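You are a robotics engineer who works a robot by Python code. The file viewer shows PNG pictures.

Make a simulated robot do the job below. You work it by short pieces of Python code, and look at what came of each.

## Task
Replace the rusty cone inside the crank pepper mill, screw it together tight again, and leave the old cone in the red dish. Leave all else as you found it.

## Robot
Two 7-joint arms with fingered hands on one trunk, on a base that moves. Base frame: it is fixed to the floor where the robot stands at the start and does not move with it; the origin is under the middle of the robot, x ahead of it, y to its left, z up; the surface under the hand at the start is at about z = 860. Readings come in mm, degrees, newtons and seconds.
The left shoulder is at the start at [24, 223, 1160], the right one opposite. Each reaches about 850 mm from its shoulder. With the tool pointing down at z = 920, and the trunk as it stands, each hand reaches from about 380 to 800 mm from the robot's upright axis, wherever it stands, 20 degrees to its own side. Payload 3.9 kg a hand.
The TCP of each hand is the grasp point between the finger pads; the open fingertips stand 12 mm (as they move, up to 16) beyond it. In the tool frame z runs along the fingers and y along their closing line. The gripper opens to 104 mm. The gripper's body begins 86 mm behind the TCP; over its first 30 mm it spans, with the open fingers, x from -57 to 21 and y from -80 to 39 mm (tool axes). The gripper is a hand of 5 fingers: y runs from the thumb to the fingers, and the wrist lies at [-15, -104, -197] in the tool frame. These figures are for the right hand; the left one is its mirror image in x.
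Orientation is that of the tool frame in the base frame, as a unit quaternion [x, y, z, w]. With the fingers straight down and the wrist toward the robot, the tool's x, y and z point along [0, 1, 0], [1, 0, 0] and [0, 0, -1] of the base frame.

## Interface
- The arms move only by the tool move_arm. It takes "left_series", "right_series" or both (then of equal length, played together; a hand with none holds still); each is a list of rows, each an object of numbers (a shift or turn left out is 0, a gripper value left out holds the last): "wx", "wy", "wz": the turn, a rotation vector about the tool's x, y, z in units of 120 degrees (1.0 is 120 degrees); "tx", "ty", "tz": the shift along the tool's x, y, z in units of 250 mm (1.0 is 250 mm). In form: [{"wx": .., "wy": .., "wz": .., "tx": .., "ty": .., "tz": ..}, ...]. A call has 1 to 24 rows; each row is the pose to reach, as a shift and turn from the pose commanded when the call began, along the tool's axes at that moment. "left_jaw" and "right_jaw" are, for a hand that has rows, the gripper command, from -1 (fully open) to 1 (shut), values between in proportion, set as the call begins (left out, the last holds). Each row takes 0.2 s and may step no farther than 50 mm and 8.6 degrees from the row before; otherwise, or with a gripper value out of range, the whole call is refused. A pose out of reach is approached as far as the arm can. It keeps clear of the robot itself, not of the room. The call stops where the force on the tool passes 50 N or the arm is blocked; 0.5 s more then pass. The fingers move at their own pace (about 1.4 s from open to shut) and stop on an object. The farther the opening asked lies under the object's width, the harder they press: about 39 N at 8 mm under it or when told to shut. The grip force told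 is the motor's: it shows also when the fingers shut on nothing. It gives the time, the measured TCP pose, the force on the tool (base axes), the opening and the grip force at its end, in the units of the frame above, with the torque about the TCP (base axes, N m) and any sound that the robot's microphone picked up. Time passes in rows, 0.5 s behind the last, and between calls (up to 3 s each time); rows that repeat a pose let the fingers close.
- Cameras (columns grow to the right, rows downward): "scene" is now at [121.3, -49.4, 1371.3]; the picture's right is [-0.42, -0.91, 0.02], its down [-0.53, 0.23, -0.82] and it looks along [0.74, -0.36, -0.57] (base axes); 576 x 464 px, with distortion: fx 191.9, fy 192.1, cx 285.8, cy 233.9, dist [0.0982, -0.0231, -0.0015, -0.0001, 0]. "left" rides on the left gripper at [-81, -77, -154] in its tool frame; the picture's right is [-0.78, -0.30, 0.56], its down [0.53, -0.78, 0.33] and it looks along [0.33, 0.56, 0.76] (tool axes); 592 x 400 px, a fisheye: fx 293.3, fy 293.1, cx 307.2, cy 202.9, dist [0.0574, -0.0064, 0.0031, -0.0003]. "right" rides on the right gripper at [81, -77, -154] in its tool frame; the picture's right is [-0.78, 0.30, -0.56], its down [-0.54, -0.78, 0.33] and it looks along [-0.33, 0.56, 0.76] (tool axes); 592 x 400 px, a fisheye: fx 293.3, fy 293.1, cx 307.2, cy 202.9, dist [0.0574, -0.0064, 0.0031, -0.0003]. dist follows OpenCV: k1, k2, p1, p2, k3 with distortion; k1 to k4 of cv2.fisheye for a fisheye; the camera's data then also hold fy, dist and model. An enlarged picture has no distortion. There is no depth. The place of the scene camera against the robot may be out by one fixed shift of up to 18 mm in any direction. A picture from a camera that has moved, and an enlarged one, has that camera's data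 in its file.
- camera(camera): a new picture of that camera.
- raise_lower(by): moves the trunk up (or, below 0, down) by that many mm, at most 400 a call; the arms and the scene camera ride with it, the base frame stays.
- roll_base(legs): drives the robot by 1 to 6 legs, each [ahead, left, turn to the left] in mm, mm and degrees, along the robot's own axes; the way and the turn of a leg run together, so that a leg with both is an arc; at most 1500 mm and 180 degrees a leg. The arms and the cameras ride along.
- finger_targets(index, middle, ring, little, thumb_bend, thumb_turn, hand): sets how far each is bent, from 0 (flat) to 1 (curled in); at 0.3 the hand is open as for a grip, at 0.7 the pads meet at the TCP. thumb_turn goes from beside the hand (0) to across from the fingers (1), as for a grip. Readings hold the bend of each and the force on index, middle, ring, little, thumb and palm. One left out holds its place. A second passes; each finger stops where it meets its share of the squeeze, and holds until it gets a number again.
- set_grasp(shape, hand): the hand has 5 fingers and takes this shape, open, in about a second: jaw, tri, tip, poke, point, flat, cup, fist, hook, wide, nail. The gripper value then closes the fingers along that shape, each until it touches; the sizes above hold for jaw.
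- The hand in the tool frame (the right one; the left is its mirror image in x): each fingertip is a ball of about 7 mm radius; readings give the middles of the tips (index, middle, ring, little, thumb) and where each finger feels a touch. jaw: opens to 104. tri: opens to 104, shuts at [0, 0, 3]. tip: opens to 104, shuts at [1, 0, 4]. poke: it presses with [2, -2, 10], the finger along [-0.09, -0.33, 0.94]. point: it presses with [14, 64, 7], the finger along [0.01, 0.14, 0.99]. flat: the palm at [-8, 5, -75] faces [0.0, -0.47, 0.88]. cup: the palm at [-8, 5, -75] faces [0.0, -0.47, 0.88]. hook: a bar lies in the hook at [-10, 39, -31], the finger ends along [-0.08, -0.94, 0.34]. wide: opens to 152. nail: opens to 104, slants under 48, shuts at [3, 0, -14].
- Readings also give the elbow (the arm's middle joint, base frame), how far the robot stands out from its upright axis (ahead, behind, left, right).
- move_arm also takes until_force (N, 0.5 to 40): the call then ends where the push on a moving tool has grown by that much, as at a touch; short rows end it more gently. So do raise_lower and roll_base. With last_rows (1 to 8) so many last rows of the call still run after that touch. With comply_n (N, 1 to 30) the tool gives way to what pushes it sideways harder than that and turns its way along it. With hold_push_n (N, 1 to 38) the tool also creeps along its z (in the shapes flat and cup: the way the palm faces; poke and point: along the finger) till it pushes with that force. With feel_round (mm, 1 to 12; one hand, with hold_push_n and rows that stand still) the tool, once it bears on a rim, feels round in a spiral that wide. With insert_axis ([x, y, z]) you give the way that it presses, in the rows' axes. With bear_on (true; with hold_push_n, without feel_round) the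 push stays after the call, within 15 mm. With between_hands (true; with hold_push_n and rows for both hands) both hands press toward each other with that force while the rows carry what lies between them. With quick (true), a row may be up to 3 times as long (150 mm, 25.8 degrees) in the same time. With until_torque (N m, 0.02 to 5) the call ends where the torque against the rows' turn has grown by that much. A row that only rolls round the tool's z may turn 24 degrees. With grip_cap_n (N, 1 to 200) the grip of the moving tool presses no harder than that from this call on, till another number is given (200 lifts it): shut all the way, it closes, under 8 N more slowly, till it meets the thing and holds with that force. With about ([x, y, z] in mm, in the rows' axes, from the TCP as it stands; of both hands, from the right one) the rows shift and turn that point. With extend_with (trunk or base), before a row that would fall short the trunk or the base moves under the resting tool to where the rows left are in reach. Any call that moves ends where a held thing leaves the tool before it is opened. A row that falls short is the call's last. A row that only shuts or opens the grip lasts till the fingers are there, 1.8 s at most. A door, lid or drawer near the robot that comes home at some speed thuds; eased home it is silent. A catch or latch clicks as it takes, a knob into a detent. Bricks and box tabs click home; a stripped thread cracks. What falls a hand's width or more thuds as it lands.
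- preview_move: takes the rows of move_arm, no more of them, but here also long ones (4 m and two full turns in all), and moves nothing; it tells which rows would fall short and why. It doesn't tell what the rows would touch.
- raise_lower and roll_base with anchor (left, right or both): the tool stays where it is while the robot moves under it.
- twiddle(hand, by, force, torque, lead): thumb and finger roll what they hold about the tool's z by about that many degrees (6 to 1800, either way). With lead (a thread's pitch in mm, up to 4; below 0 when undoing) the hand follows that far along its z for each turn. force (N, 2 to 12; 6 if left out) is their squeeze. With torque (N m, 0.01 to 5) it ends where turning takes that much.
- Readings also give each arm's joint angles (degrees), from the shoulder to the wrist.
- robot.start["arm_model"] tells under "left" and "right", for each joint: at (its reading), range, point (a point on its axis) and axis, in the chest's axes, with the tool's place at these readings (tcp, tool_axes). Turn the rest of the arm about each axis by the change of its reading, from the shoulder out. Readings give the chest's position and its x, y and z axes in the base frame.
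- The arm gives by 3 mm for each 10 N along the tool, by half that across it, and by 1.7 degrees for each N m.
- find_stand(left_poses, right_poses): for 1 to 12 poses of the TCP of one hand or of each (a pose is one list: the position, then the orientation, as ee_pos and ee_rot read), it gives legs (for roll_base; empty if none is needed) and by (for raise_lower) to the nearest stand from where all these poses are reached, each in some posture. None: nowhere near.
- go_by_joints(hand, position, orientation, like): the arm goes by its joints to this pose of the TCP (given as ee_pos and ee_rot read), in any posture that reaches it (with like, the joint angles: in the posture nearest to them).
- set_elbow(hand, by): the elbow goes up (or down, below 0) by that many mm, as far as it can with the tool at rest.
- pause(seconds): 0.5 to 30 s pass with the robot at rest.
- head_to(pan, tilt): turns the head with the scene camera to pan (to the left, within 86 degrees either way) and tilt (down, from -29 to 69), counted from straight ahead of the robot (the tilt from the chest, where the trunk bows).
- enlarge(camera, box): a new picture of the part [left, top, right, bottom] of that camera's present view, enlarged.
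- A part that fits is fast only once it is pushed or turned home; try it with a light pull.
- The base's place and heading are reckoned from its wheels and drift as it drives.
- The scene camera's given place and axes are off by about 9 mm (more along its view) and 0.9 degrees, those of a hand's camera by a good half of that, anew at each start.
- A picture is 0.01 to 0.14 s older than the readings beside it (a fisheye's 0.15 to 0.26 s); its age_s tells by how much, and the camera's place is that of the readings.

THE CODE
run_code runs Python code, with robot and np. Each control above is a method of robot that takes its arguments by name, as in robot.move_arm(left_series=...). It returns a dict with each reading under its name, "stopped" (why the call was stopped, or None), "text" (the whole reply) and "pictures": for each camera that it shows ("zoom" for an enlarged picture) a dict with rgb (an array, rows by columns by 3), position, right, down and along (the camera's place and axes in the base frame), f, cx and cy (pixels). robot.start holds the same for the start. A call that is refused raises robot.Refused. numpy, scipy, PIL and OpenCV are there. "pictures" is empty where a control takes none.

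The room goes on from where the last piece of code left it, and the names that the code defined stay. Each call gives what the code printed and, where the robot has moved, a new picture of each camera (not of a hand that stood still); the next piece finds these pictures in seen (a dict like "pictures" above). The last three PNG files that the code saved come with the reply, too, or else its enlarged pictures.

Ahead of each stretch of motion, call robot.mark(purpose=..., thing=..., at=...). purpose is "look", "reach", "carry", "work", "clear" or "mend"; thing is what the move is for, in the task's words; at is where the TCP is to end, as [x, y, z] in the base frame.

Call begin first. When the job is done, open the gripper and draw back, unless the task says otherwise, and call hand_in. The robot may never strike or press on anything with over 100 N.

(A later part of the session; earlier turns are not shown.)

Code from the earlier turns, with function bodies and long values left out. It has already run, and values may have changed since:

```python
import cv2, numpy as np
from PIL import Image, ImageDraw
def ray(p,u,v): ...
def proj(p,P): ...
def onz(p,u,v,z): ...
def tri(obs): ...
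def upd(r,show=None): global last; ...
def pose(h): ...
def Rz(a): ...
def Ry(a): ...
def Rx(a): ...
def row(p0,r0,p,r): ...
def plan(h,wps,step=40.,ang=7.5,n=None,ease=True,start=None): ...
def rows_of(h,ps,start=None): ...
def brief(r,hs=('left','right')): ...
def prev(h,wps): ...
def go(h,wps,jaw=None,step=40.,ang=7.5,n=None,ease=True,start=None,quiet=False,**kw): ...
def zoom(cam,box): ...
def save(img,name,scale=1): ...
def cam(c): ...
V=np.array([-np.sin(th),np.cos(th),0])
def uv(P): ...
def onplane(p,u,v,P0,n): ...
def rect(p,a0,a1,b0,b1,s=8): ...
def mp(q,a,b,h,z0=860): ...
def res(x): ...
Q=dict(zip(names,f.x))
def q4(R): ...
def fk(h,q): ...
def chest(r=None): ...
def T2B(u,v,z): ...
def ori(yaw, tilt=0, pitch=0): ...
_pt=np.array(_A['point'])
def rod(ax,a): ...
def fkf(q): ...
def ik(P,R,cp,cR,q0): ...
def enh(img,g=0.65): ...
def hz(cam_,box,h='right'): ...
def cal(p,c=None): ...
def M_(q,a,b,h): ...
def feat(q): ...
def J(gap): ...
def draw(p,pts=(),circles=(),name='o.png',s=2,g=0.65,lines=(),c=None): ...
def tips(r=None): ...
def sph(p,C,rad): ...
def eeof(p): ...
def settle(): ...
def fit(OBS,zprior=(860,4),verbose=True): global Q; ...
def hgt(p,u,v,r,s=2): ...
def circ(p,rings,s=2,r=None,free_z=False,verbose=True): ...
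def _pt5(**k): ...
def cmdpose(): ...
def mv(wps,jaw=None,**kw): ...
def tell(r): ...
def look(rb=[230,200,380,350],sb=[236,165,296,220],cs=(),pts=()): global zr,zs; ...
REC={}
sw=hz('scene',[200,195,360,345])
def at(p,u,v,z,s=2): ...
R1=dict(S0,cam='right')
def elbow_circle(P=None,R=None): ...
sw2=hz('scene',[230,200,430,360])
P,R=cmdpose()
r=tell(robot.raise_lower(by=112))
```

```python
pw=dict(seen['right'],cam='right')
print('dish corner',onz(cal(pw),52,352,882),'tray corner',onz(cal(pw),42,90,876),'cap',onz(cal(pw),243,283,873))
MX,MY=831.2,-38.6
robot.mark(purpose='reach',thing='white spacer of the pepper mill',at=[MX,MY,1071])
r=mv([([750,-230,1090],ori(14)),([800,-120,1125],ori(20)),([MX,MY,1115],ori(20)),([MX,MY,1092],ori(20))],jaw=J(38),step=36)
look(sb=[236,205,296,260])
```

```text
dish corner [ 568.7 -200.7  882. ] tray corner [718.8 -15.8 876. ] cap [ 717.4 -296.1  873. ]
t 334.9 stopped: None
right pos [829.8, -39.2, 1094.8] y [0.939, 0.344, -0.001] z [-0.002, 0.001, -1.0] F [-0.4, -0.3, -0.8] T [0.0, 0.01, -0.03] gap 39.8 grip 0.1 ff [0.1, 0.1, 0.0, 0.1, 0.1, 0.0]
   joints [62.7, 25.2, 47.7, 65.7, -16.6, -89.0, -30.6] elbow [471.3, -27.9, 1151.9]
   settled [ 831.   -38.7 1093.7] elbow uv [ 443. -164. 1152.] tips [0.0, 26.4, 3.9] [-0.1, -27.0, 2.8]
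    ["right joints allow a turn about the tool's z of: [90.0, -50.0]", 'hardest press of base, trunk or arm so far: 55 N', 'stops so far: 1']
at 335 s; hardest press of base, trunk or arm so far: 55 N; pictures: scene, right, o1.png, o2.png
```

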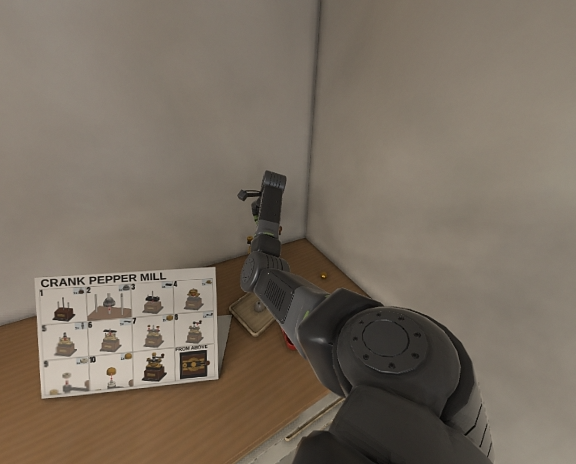

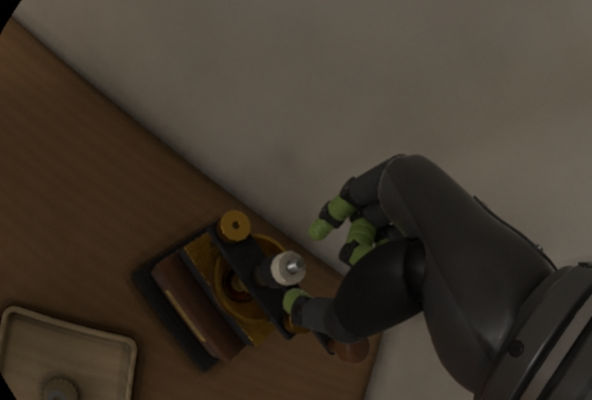

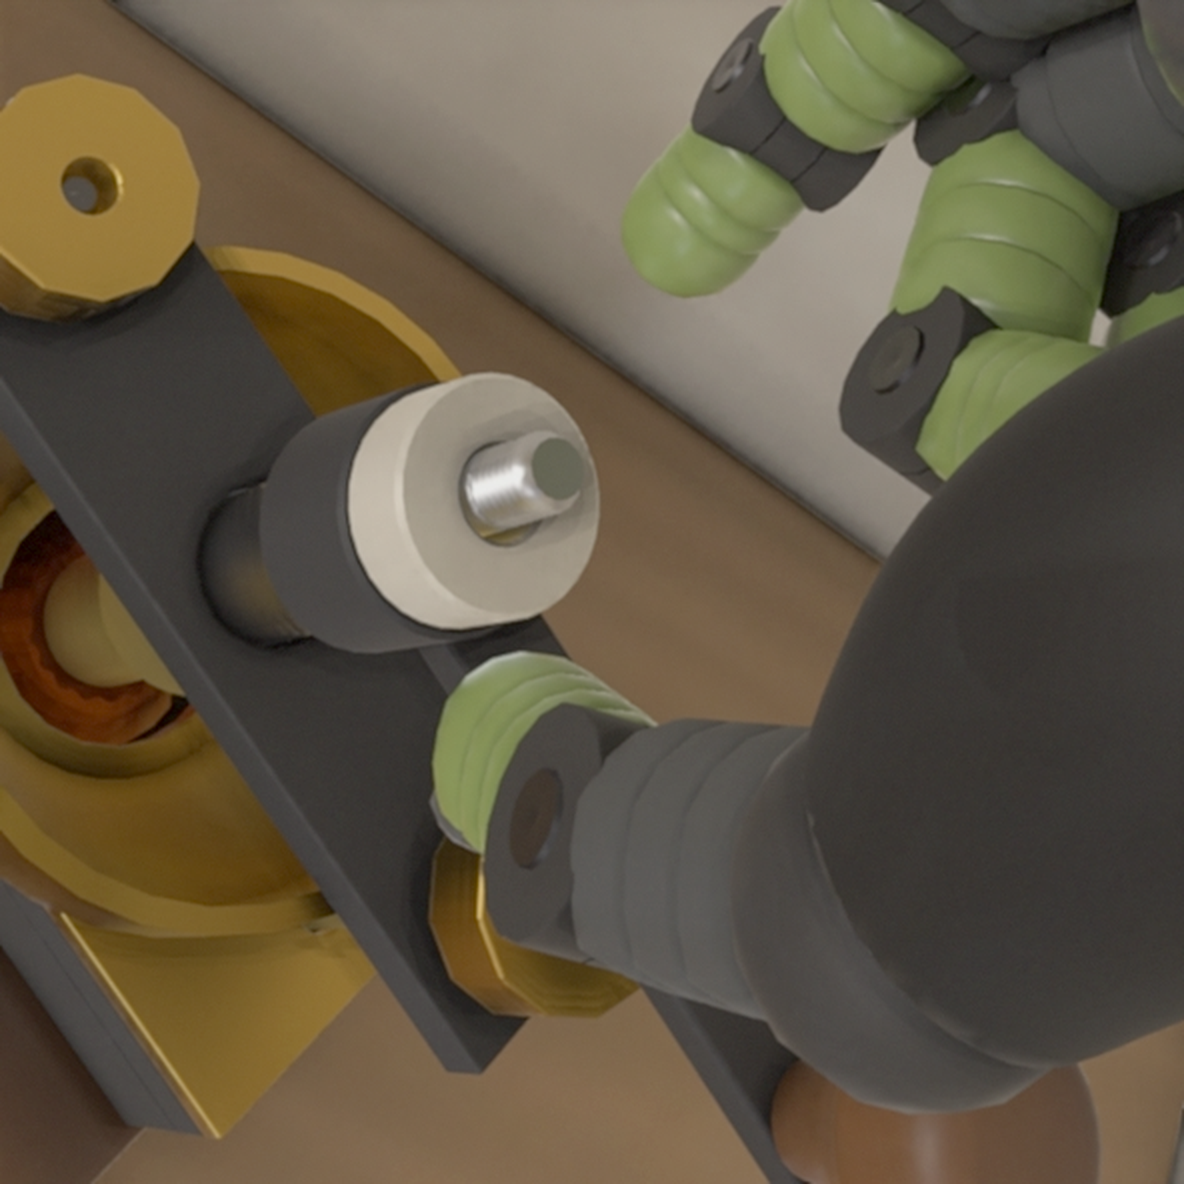

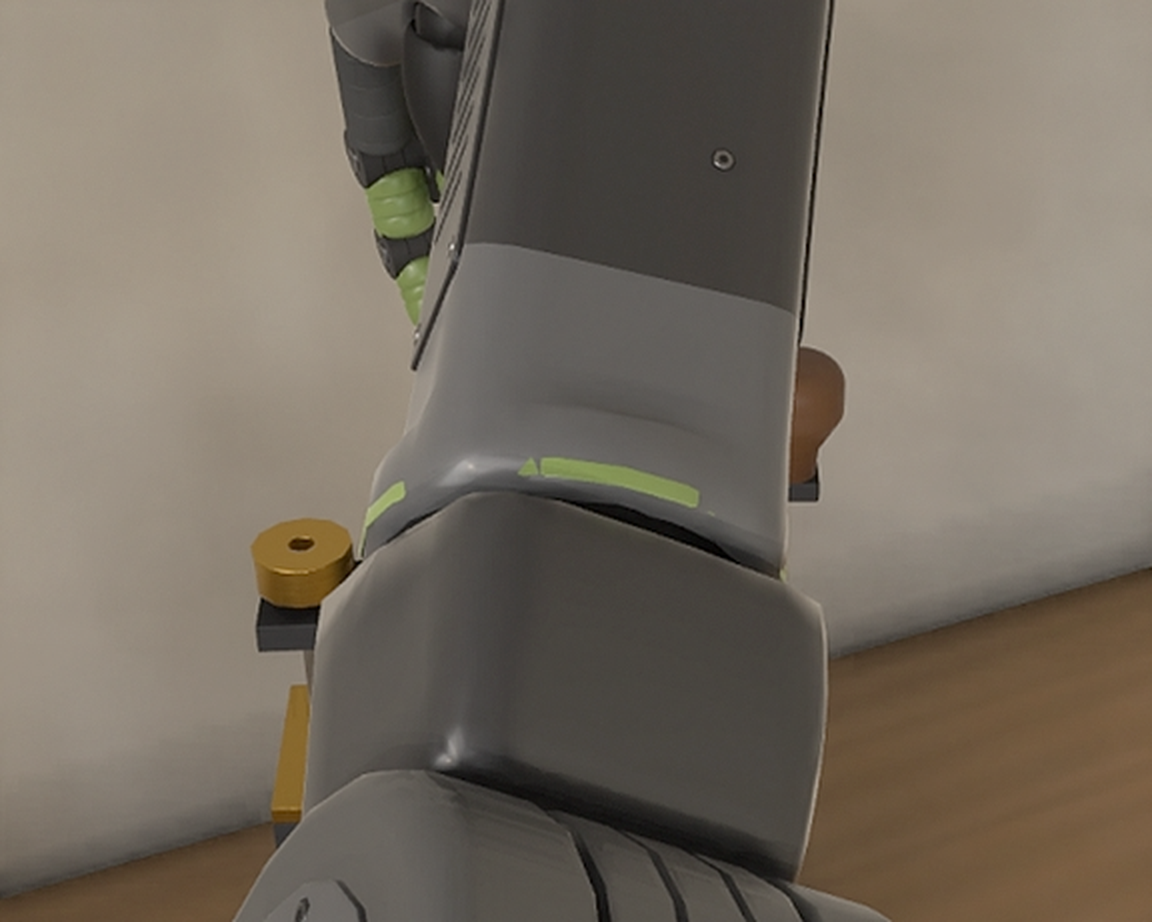

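```python
x=circ(zr,[(1070.3,[(490,374),(598,490),(520,617),(403,490),(440,585),(565,405),(425,410)]),(1060.8,[(349,490),(380,585),(450,629),(375,418)]),(1070.3,[(461,485),(500,546),(495,442),(472,525)])])
for z in (1078,1080,1082): print(z,at(zr,557,469,z),np.linalg.norm(at(zr,557,438,z)-at(zr,557,500,z)))
print('nutL',at(zr,92,185,1035.5),M_(Q,0,48,172.9))
print('rod dia',np.linalg.norm(at(zr,510,438,1075)-at(zr,525,525,1075)))
```

```text
centre [831.9 -38.4] r [11.7 12.2  5.1] dz 0.0 rms 0.23 in tool [-0.1  0.9 23.4]
1078 [ 833.6  -38.6 1078. ] 5.983851624288638
1080 [ 832.3  -38.  1080. ] 5.91423512955729
1082 [ 831.1  -37.4 1082. ] 5.844618634825792
nutL [ 837.5   10.1 1035.5] [ 836.9    9.3 1035.5]
rod dia 8.40314093618662
at 335 s; hardest press of base, trunk or arm so far: 55 N; pictures: none, as the robot has not moved
```

```python
RODTOP=1080.5
r=mv([([832.0,-38.3,1071.0],ori(20))],jaw=J(32),step=9)
def grip(cap,n=1,jaw=1.0):
    r=robot.move_arm(right_series=[dict(tx=0.)]*n,right_jaw=jaw,grip_cap_n=cap);tell(r);print('    touch',r.get('right_touch'),'tips',r['right_fingertips']);return r
r=grip(5)
def lookr(rb=[230,200,380,350],cs=(),pts=(),lines=(),name='o1.png'):
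    global zr
    zr=hz('right',rb);draw(zr,pts,list(cs),name,lines=lines);return zr
lookr()
```

```text
t 336.1 stopped: None
right pos [833.1, -39.0, 1071.6] y [0.939, 0.344, -0.003] z [-0.003, -0.0, -1.0] F [0.3, -0.3, 0.1] T [-0.01, 0.0, 0.0] gap 34.3 grip 0.1 ff [0.0, 0.0, 0.0, 0.0, 0.1, 0.0]
   joints [60.6, 24.8, 48.8, 64.6, -15.6, -86.4, -30.5] elbow [467.2, -28.2, 1142.4]
   settled [ 834.4  -36.9 1071.5] elbow uv [ 439. -164. 1142.] tips [0.2, 23.2, 3.6] [-0.2, -24.1, 3.1]
    ["right joints allow a turn about the tool's z of: [90.0, -50.0]", 'hardest press of base, trunk or arm so far: 55 N', 'stops so far: 1']
t 337.5 stopped: None
right pos [833.1, -39.2, 1071.9] y [0.939, 0.344, -0.003] z [-0.003, -0.0, -1.0] F [-0.2, -0.2, -0.6] T [-0.05, -0.01, 0.01] gap 21.2 grip 5.6 ff [4.7, 0.0, 0.0, 0.0, 4.5, 0.1]
   joints [60.6, 24.8, 48.8, 64.6, -15.7, -86.4, -30.5] elbow [467.2, -28.2, 1142.4]
   settled [ 834.5  -37.1 1071.7] tips [0.1, 15.5, 5.0] [-0.3, -19.0, 3.1]
    ["right joints allow a turn about the tool's z of: [90.0, -50.0]", 'hardest press of base, trunk or arm so far: 55 N', 'stops so far: 1']
    touch [[1.4, 11.2, 4.5], None, None, None, [-1.2, -12.8, 3.7]] tips [[0.1, 15.5, 5.0], [-8.8, -2.4, -51.3], [-25.0, -7.7, -59.7], [-36.9, -7.8, -65.0], [-0.3, -19.0, 3.1]]
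at 337 s; hardest press of base, trunk or arm so far: 55 N; pictures: scene, right, o1.png
```

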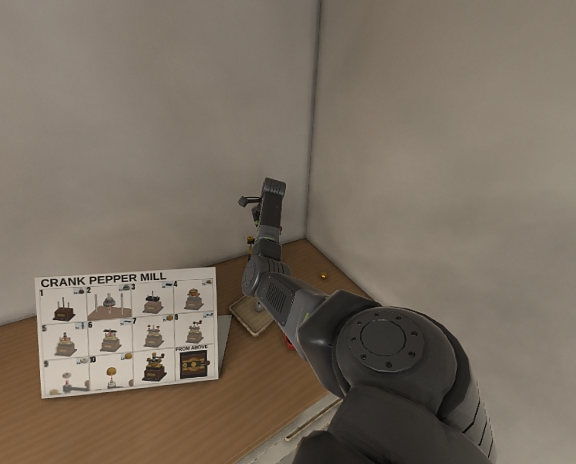

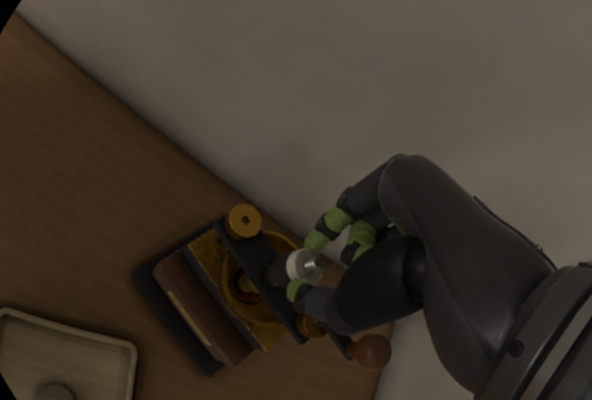

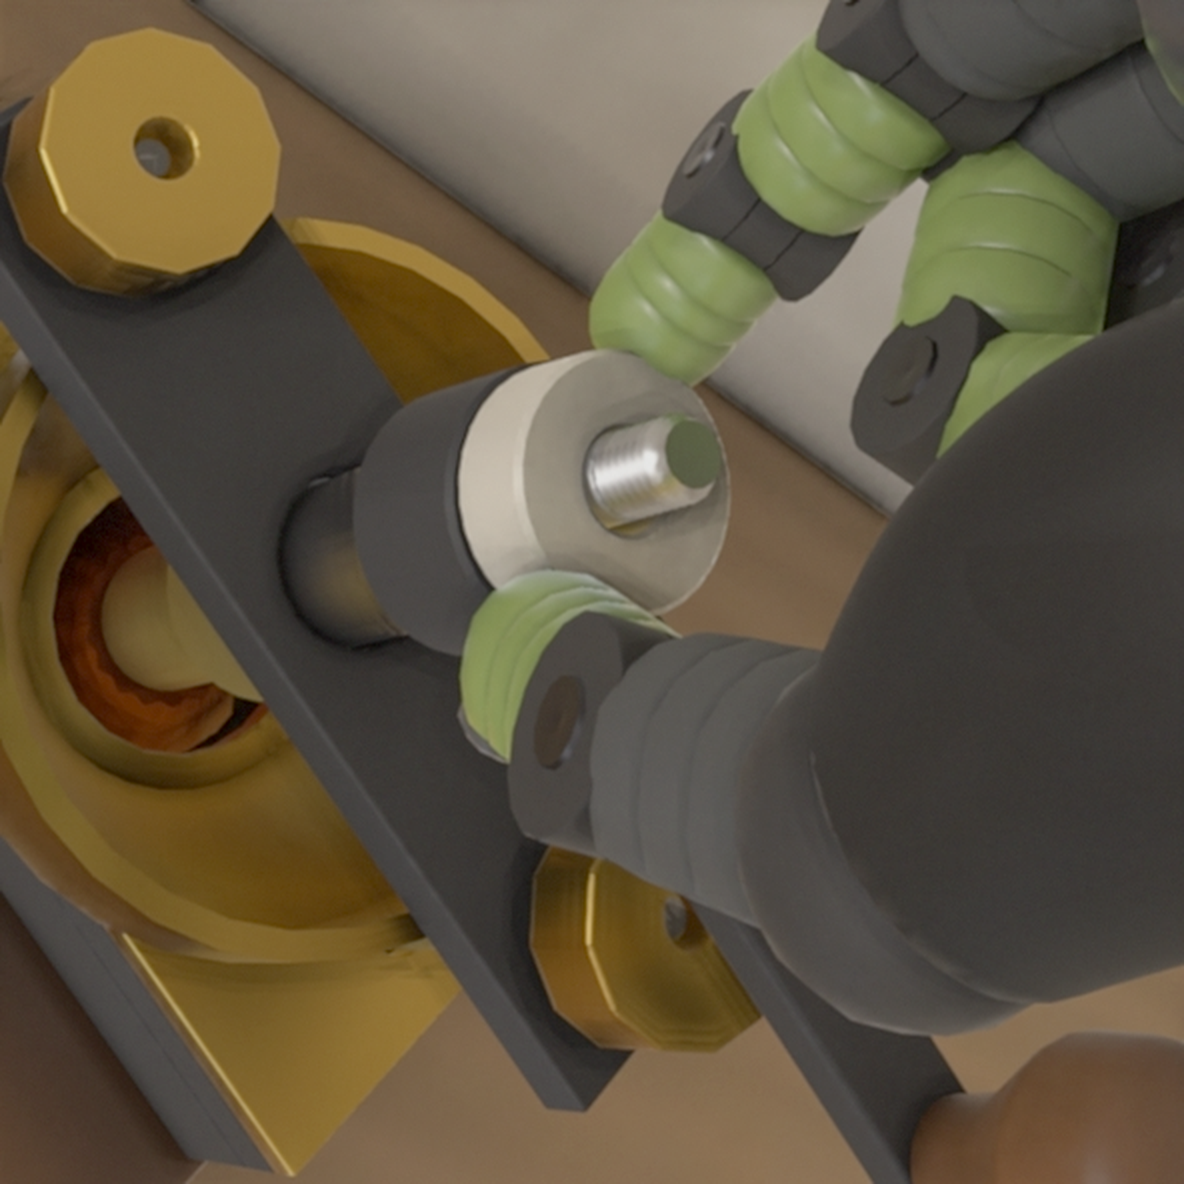

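```python
def elbow_low(P,R):
    cp,cR=chest();Sh=cR.apply(_pt[1])+cp;Wr=np.array(P,float)+R.apply([-15,-104,-197])
    d=Wr-Sh;L=np.linalg.norm(d);d/=L;l1,l2=328.3,303.2
    a_=(l1**2-l2**2+L**2)/(2*L);rad=np.sqrt(max(l1**2-a_**2,0))
    up=np.array([0,0,1.])-d*d[2];up/=np.linalg.norm(up);rt=np.cross(d,up)
    E=np.array([Sh+a_*d+rad*(np.sin(s)*up+np.cos(s)*rt) for s in np.linspace(0,2*np.pi,73)])
    return 'L',round(L),'lowest',E[E[:,2].argmin()],uv(E[E[:,2].argmin()]),'min v',round((E@V).min())
for P,R in (([655,-315,872],ori(20)),([860,-200,875],ori(-7)),([745,-205,905],ori(-7,20)),([610,-215,880],ori(-7,25)),([548,-50,875],ori(-7,25)),([449,-276,878],ori(-7,25)),([690,-30,875],ori(0))): print(P,elbow_low(P,R))
REC['spacer_on']=dict(cmd=cmdpose(),z=zr)
robot.mark(purpose='carry',thing='white spacer of the pepper mill',at=[660,-310,872])
P,R=cmdpose()
r=mv([(P+[0,0,26],R)],step=9,grip_cap_n=5)
lookr()
```

```text
[655, -315, 872] ('L', 488, 'lowest', array([ 315.7, -210.2,  983.9]), array([ 240., -293.,  984.]), 'min v', -503)
[860, -200, 875] ('L', 607, 'lowest', array([ 454.6, -163.8, 1087.9]), array([ 387., -290., 1088.]), 'min v', -381)
[745, -205, 905] ('L', 505, 'lowest', array([ 355.3, -183.9,  998.4]), array([ 286., -280.,  998.]), 'min v', -481)
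[610, -215, 880] ('L', 416, 'lowest', array([ 243.7, -160.7,  953. ]), array([ 186., -225.,  953.]), 'min v', -505)
[548, -50, 875] ('L', 335, 'lowest', array([ 146.1, -129. ,  949.2]), array([ 102., -166.,  949.]), 'min v', -481)
[449, -276, 878] ('L', 353, 'lowest', array([ 180.4, -119.3,  946.8]), array([ 138., -167.,  947.]), 'min v', -501)
[690, -30, 875] ('L', 456, 'lowest', array([ 306.6, -104.2,  970.2]), array([ 263., -189.,  970.]), 'min v', -415)
t 338.7 stopped: None
right pos [832.8, -38.6, 1096.8] y [0.939, 0.344, -0.003] z [-0.003, -0.0, -1.0] F [0.1, -0.1, -0.8] T [-0.04, -0.01, -0.01] gap 21.3 grip 4.9 ff [4.7, 0.1, 0.0, 0.0, 4.7, 0.0]
   joints [63.3, 25.7, 46.9, 64.4, -16.5, -88.7, -30.0] elbow [473.8, -27.4, 1155.5]
   settled [ 833.6  -38.1 1096.5] elbow uv [ 445. -165. 1156.] tips [0.1, 15.5, 5.0] [-0.3, -19.0, 3.1]
    ["right joints allow a turn about the tool's z of: [90.0, -50.0]", 'hardest press of base, trunk or arm so far: 55 N', 'stops so far: 1']
at 339 s; hardest press of base, trunk or arm so far: 55 N; pictures: scene, right, o1.png
```

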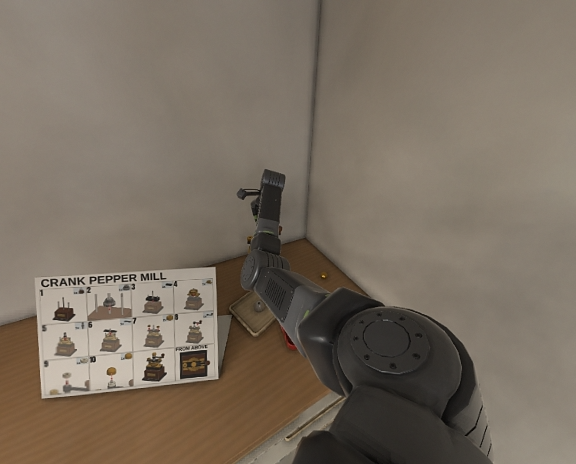

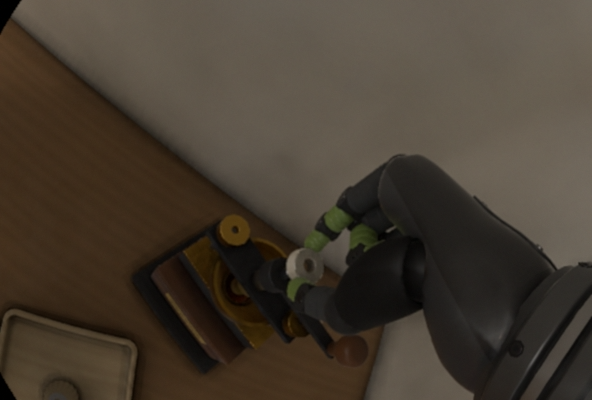

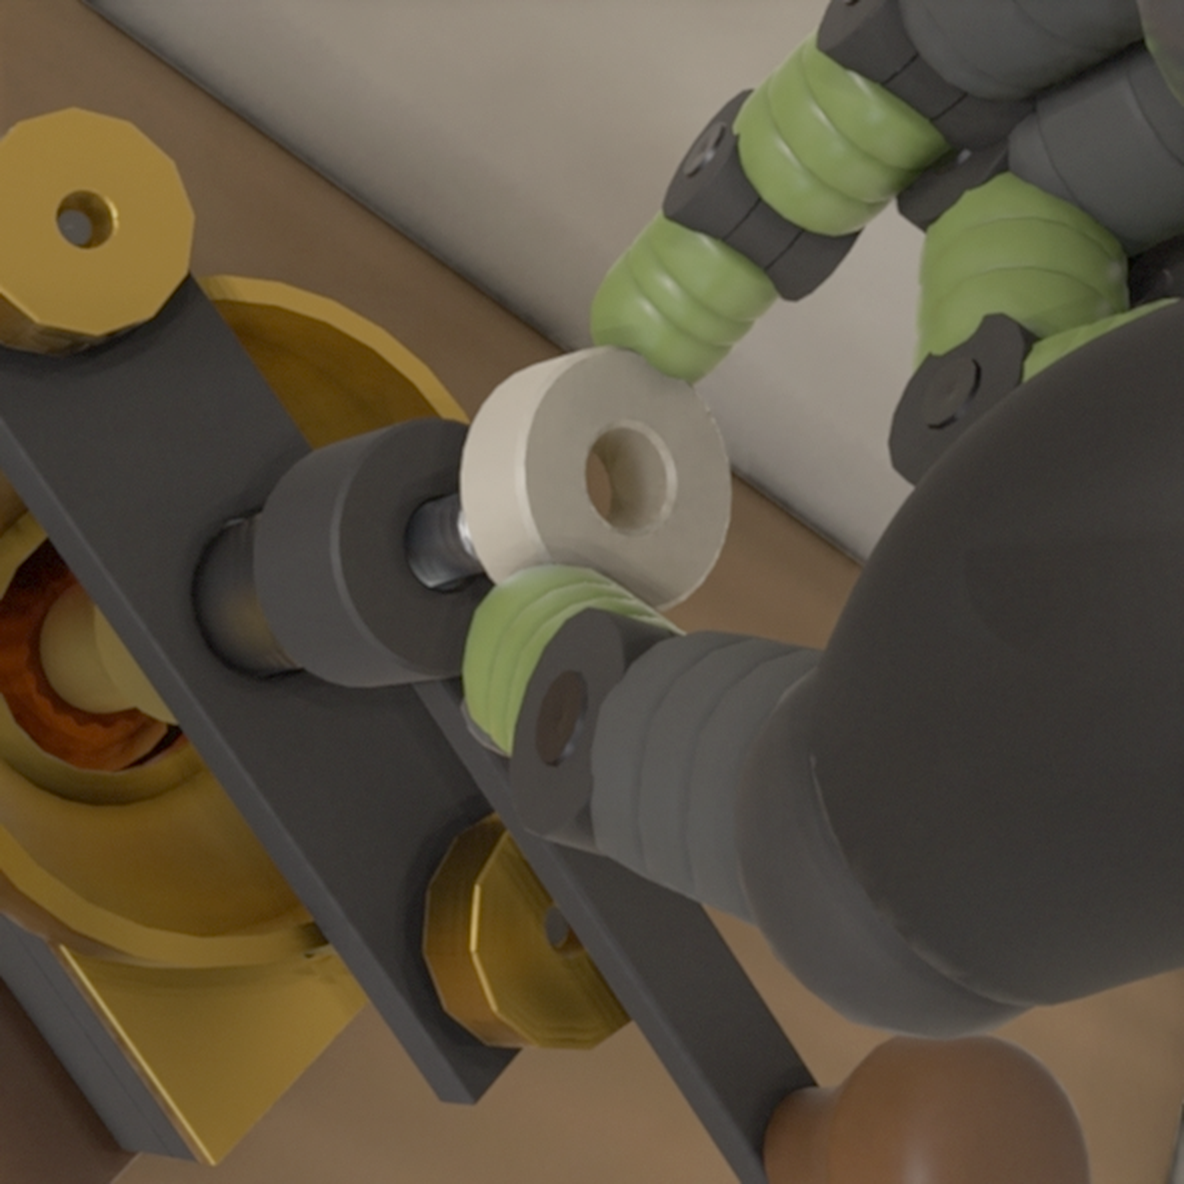

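```python
REC['spacer_hover']=dict(cmd=cmdpose(),z=zr)
r=mv([([770,-85,1112],ori(20)),([665,-280,1000],ori(15)),([652,-313,930],ori(15)),([652,-313,884],ori(15))],step=36,grip_cap_n=5)
assert r['stopped'] is None
r=mv([([652,-313,866],ori(15))],step=4,ease=False,until_force=2.5,grip_cap_n=5)
lookr()
```

```text
t 342.0 stopped: None
right pos [650.4, -311.6, 882.8] y [0.966, 0.258, -0.003] z [-0.002, -0.003, -1.0] F [0.0, -0.3, -0.7] T [0.0, 0.03, 0.03] gap 21.3 grip 5.5 ff [4.6, 0.1, 0.0, 0.1, 4.5, 0.0]
   joints [27.7, 21.3, 94.9, 90.7, 3.7, -92.3, -64.7] elbow [377.9, -113.2, 1011.1]
   settled [ 650.9 -311.8  883.1] elbow uv [ 328. -219. 1011.] tips [0.1, 15.5, 5.0] [-0.3, -19.0, 3.1]
    ["right joints allow a turn about the tool's z of: [200.0, -110.0]", 'hardest press of base, trunk or arm so far: 55 N', 'stops so far: 1']
t 343.6 stopped: stopped in row 5 (right hand): the force on the tool changed by as much as was asked; the commanded pose now lies on the row's line, as far along as the tool got
right pos [651.4, -312.0, 872.1] y [0.966, 0.258, -0.002] z [-0.001, -0.004, -1.0] F [0.3, -0.9, 0.7] T [0.0, 0.01, -0.01] gap 21.7 grip 4.9 ff [6.0, 0.0, 0.0, 0.0, 4.6, 0.1]
   joints [27.1, 21.0, 95.4, 89.2, 4.3, -90.5, -65.2] elbow [371.8, -114.8, 1010.2]
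   settled [ 650.6 -312.   871.4] elbow uv [ 322. -218. 1010.] tips [-0.5, 15.1, 3.7] [-0.3, -19.0, 3.1]
    ["right joints allow a turn about the tool's z of: [200.0, -110.0]", 'hardest press of base, trunk or arm so far: 55 N', 'stops so far: 1', "stopped in row 5 (right hand): the force on the tool changed by as much as was asked; the commanded pose now lies on the row's line, as far along as the tool got"]
at 344 s; hardest press of base, trunk or arm so far: 55 N; pictures: scene, right, o1.png
```

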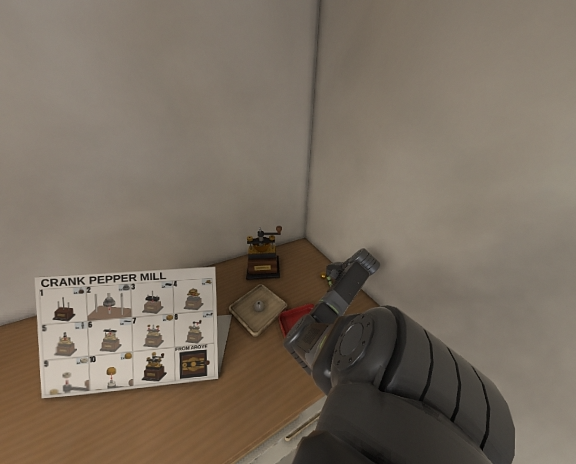

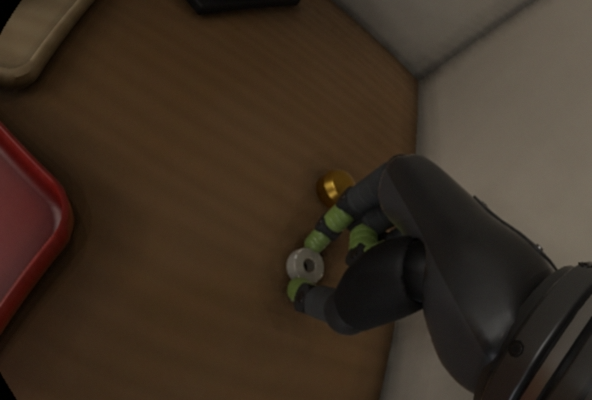

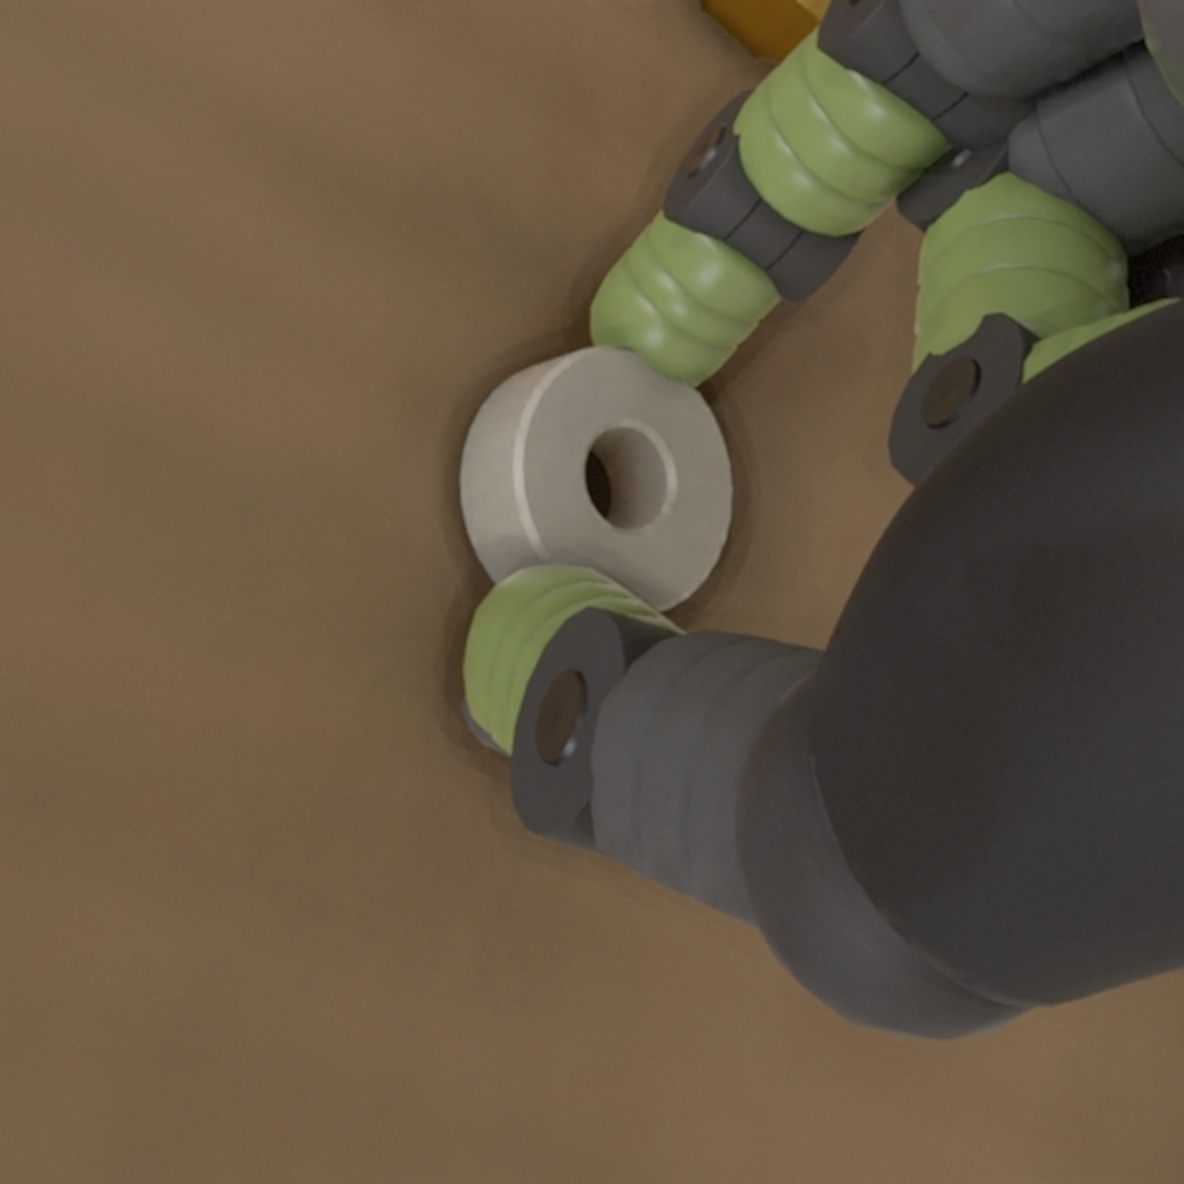

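```python
REC['spacer_tab']=dict(cmd=cmdpose(),z=zr)
robot.mark(purpose='clear',thing='white spacer of the pepper mill',at=[652,-313,935])
P,R=cmdpose()
r=mv([(P+[0,0,0.3],R),(P+[0,0,0.6],R)],jaw=J(36),n=2,ease=False)
REC['spacer_open']=dict(cmd=cmdpose(),z=hz('right',[230,200,380,350]))
r=mv([(P+[0,0,35],R),([625,-285,960],ori(15))],step=25)
sw3=hz('scene',[220,265,340,361]);draw(sw3,name='o1.png',g=0.8)
zw=hz('right',[0,100,260,400]);draw(zw,name='o2.png')
```

```text
t 345.3 stopped: None
right pos [652.5, -313.1, 872.3] y [0.966, 0.258, -0.003] z [-0.002, -0.003, -1.0] F [-0.6, 0.6, -0.5] T [-0.04, 0.02, -0.01] gap 38.1 grip 0.1 ff [0.0, 0.0, 0.0, 0.0, 0.0, 0.0]
   joints [27.0, 21.1, 95.5, 89.2, 4.3, -90.6, -65.2] elbow [375.1, -115.3, 1007.6]
   settled [ 652.1 -312.4  871.3] elbow uv [ 325. -220. 1008.] tips [0.0, 25.1, 4.7] [-0.7, -25.8, 3.5]
    ["right joints allow a turn about the tool's z of: [200.0, -110.0]", 'hardest press of base, trunk or arm so far: 55 N', 'stops so far: 1']
t 347.1 stopped: None
right pos [624.9, -285.6, 958.7] y [0.966, 0.258, -0.002] z [-0.001, -0.004, -1.0] F [-0.6, -0.1, -0.3] T [-0.01, 0.03, 0.0] gap 38.1 grip 0.1 ff [0.0, 0.0, 0.0, 0.0, 0.0, 0.1]
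   joints [30.9, 20.2, 89.5, 106.3, 0.8, -106.5, -60.3] elbow [382.0, -97.8, 1013.6]
   settled [ 623.3 -283.8  959.9] elbow uv [ 337. -205. 1014.] tips [0.0, 25.1, 4.7] [-0.7, -25.8, 3.5]
    ["right joints allow a turn about the tool's z of: [240.0, -20.0]", 'hardest press of base, trunk or arm so far: 55 N', 'stops so far: 1']
at 347 s; hardest press of base, trunk or arm so far: 55 N; pictures: scene, right, o1.png, o2.png
```

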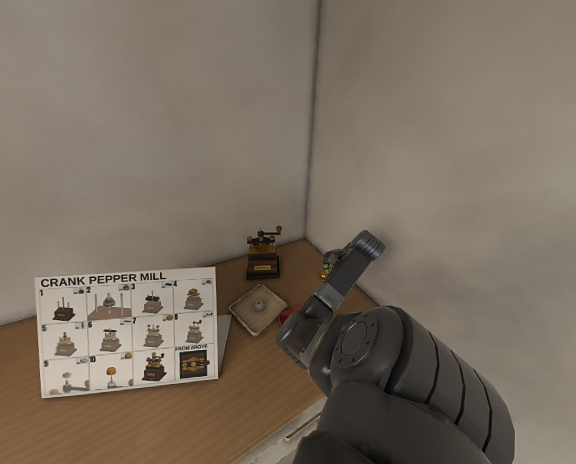

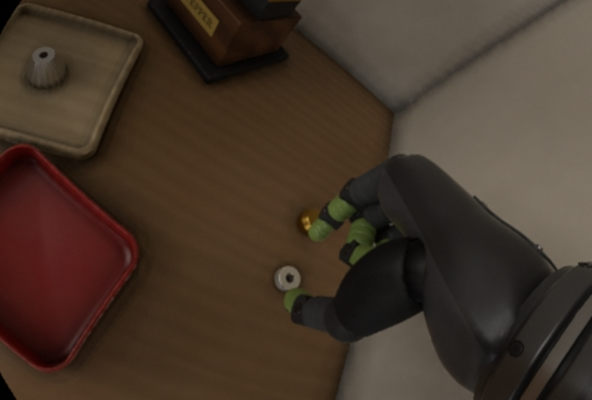

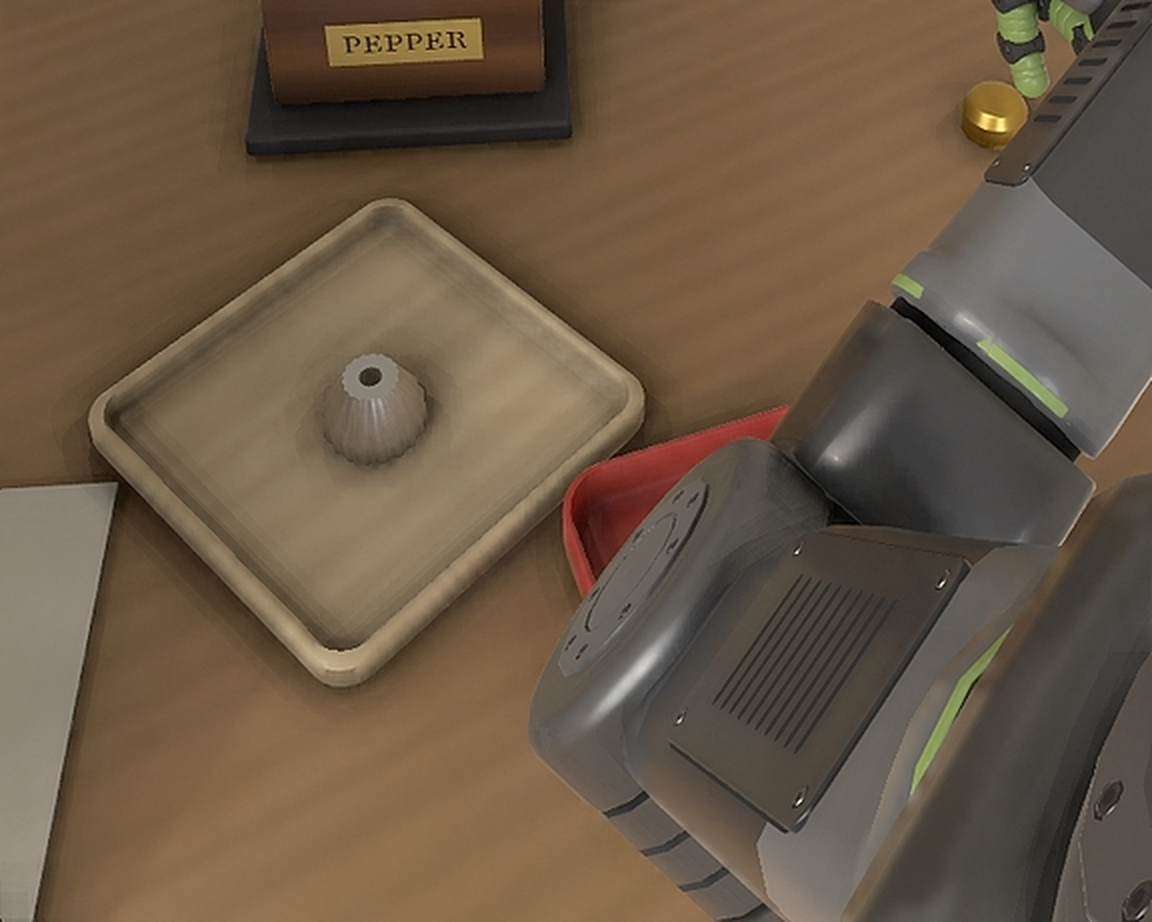

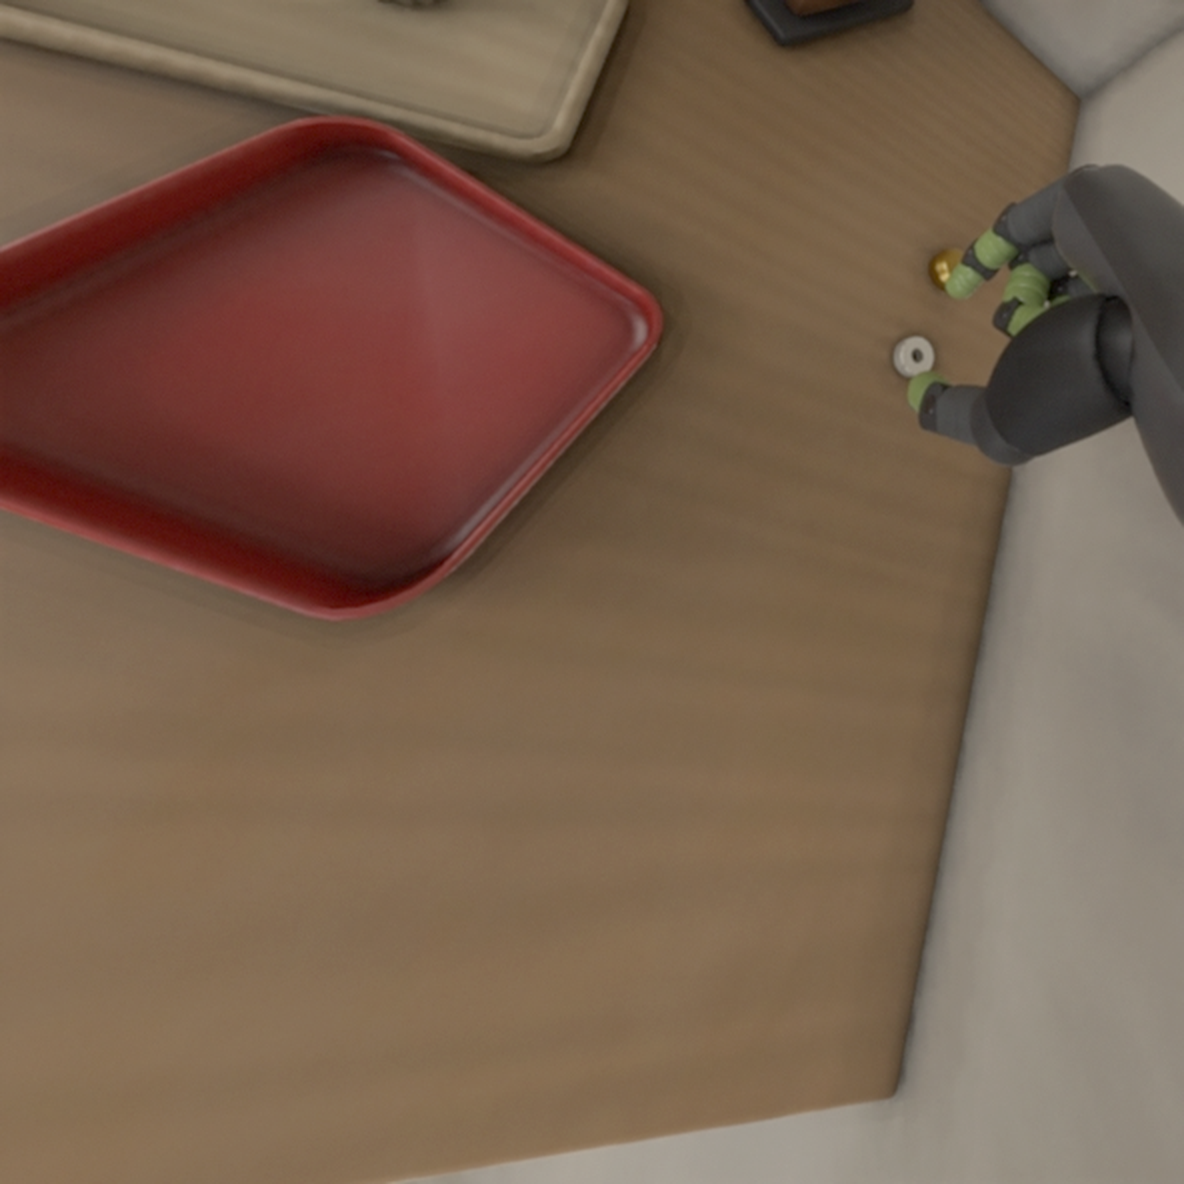

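```python
def ortho(p,z,x0,x1,y0,y1,s=2,grid=50,g=0.65):
    X,Y=np.meshgrid(np.arange(x1,x0,-1/s),np.arange(y1,y0,-1/s),indexing='ij')
    P=np.stack([X,Y,np.full(X.shape,z)],-1).reshape(-1,3);c=cal(p)
    q=proj(c,P);q[(P-c['position'])@c['along']<5]=-10
    q=q.reshape(X.shape+(2,)).astype(np.float32)
    im=Image.fromarray(enh(cv2.remap(p['rgb'],q[...,0],q[...,1],cv2.INTER_CUBIC),g));d=ImageDraw.Draw(im)
    if grid:
        for x in np.arange(np.ceil(x0/grid)*grid,x1,grid):
            d.text((2,(x1-x)*s),str(int(x)),fill=(0,255,255))
            for y in np.arange(np.ceil(y0/grid)*grid,y1,grid):
                u,v=(y1-y)*s,(x1-x)*s;d.line([u-4,v,u+4,v],fill=(0,255,255));d.line([u,v-4,u,v+4],fill=(0,255,255))
        for y in np.arange(np.ceil(y0/grid)*grid,y1,grid): d.text(((y1-y)*s,2),str(int(y)),fill=(0,255,255))
    return np.array(im)
pw=dict(cam('right'),cam='right')
R1s=dict(R1);R1s['position']=np.array(R1['position'])+[-1,-6,0]
save(np.concatenate([ortho(R1s,882,330,780,-400,120,1.5),ortho(pw,882,330,780,-400,120,1.5)],1),'o1.png')
save(np.concatenate([ortho(sw,876,330,780,-400,120,1.5,g=0.8),ortho(sw3,876,330,780,-400,120,1.5,g=0.8)],1),'o2.png')
X,e=tri([(cal(sw3),370/2,376/2),(cal(pw),43,54.5)]);print('cone top',X,e)
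X,e=tri([(cal(sw3),568/2,490/2),(cal(zw),335/2,122/2)]);print('dish corner',X,e)
X,e=tri([(cal(sw3),638/2,395/2),(cal(zw),555/2,150/2)]);print('tray corner',X,e)
```

```text
cone top [603.7  -3.6 897.4] [0.2 0.2]
dish corner [545.7 -70.8 889.2] [1.1 1.1]
tray corner [ 592.6 -105.2  875. ] [0.6 0.6]
at 347 s; hardest press of base, trunk or arm so far: 55 N; pictures: o1.png, o2.png
```

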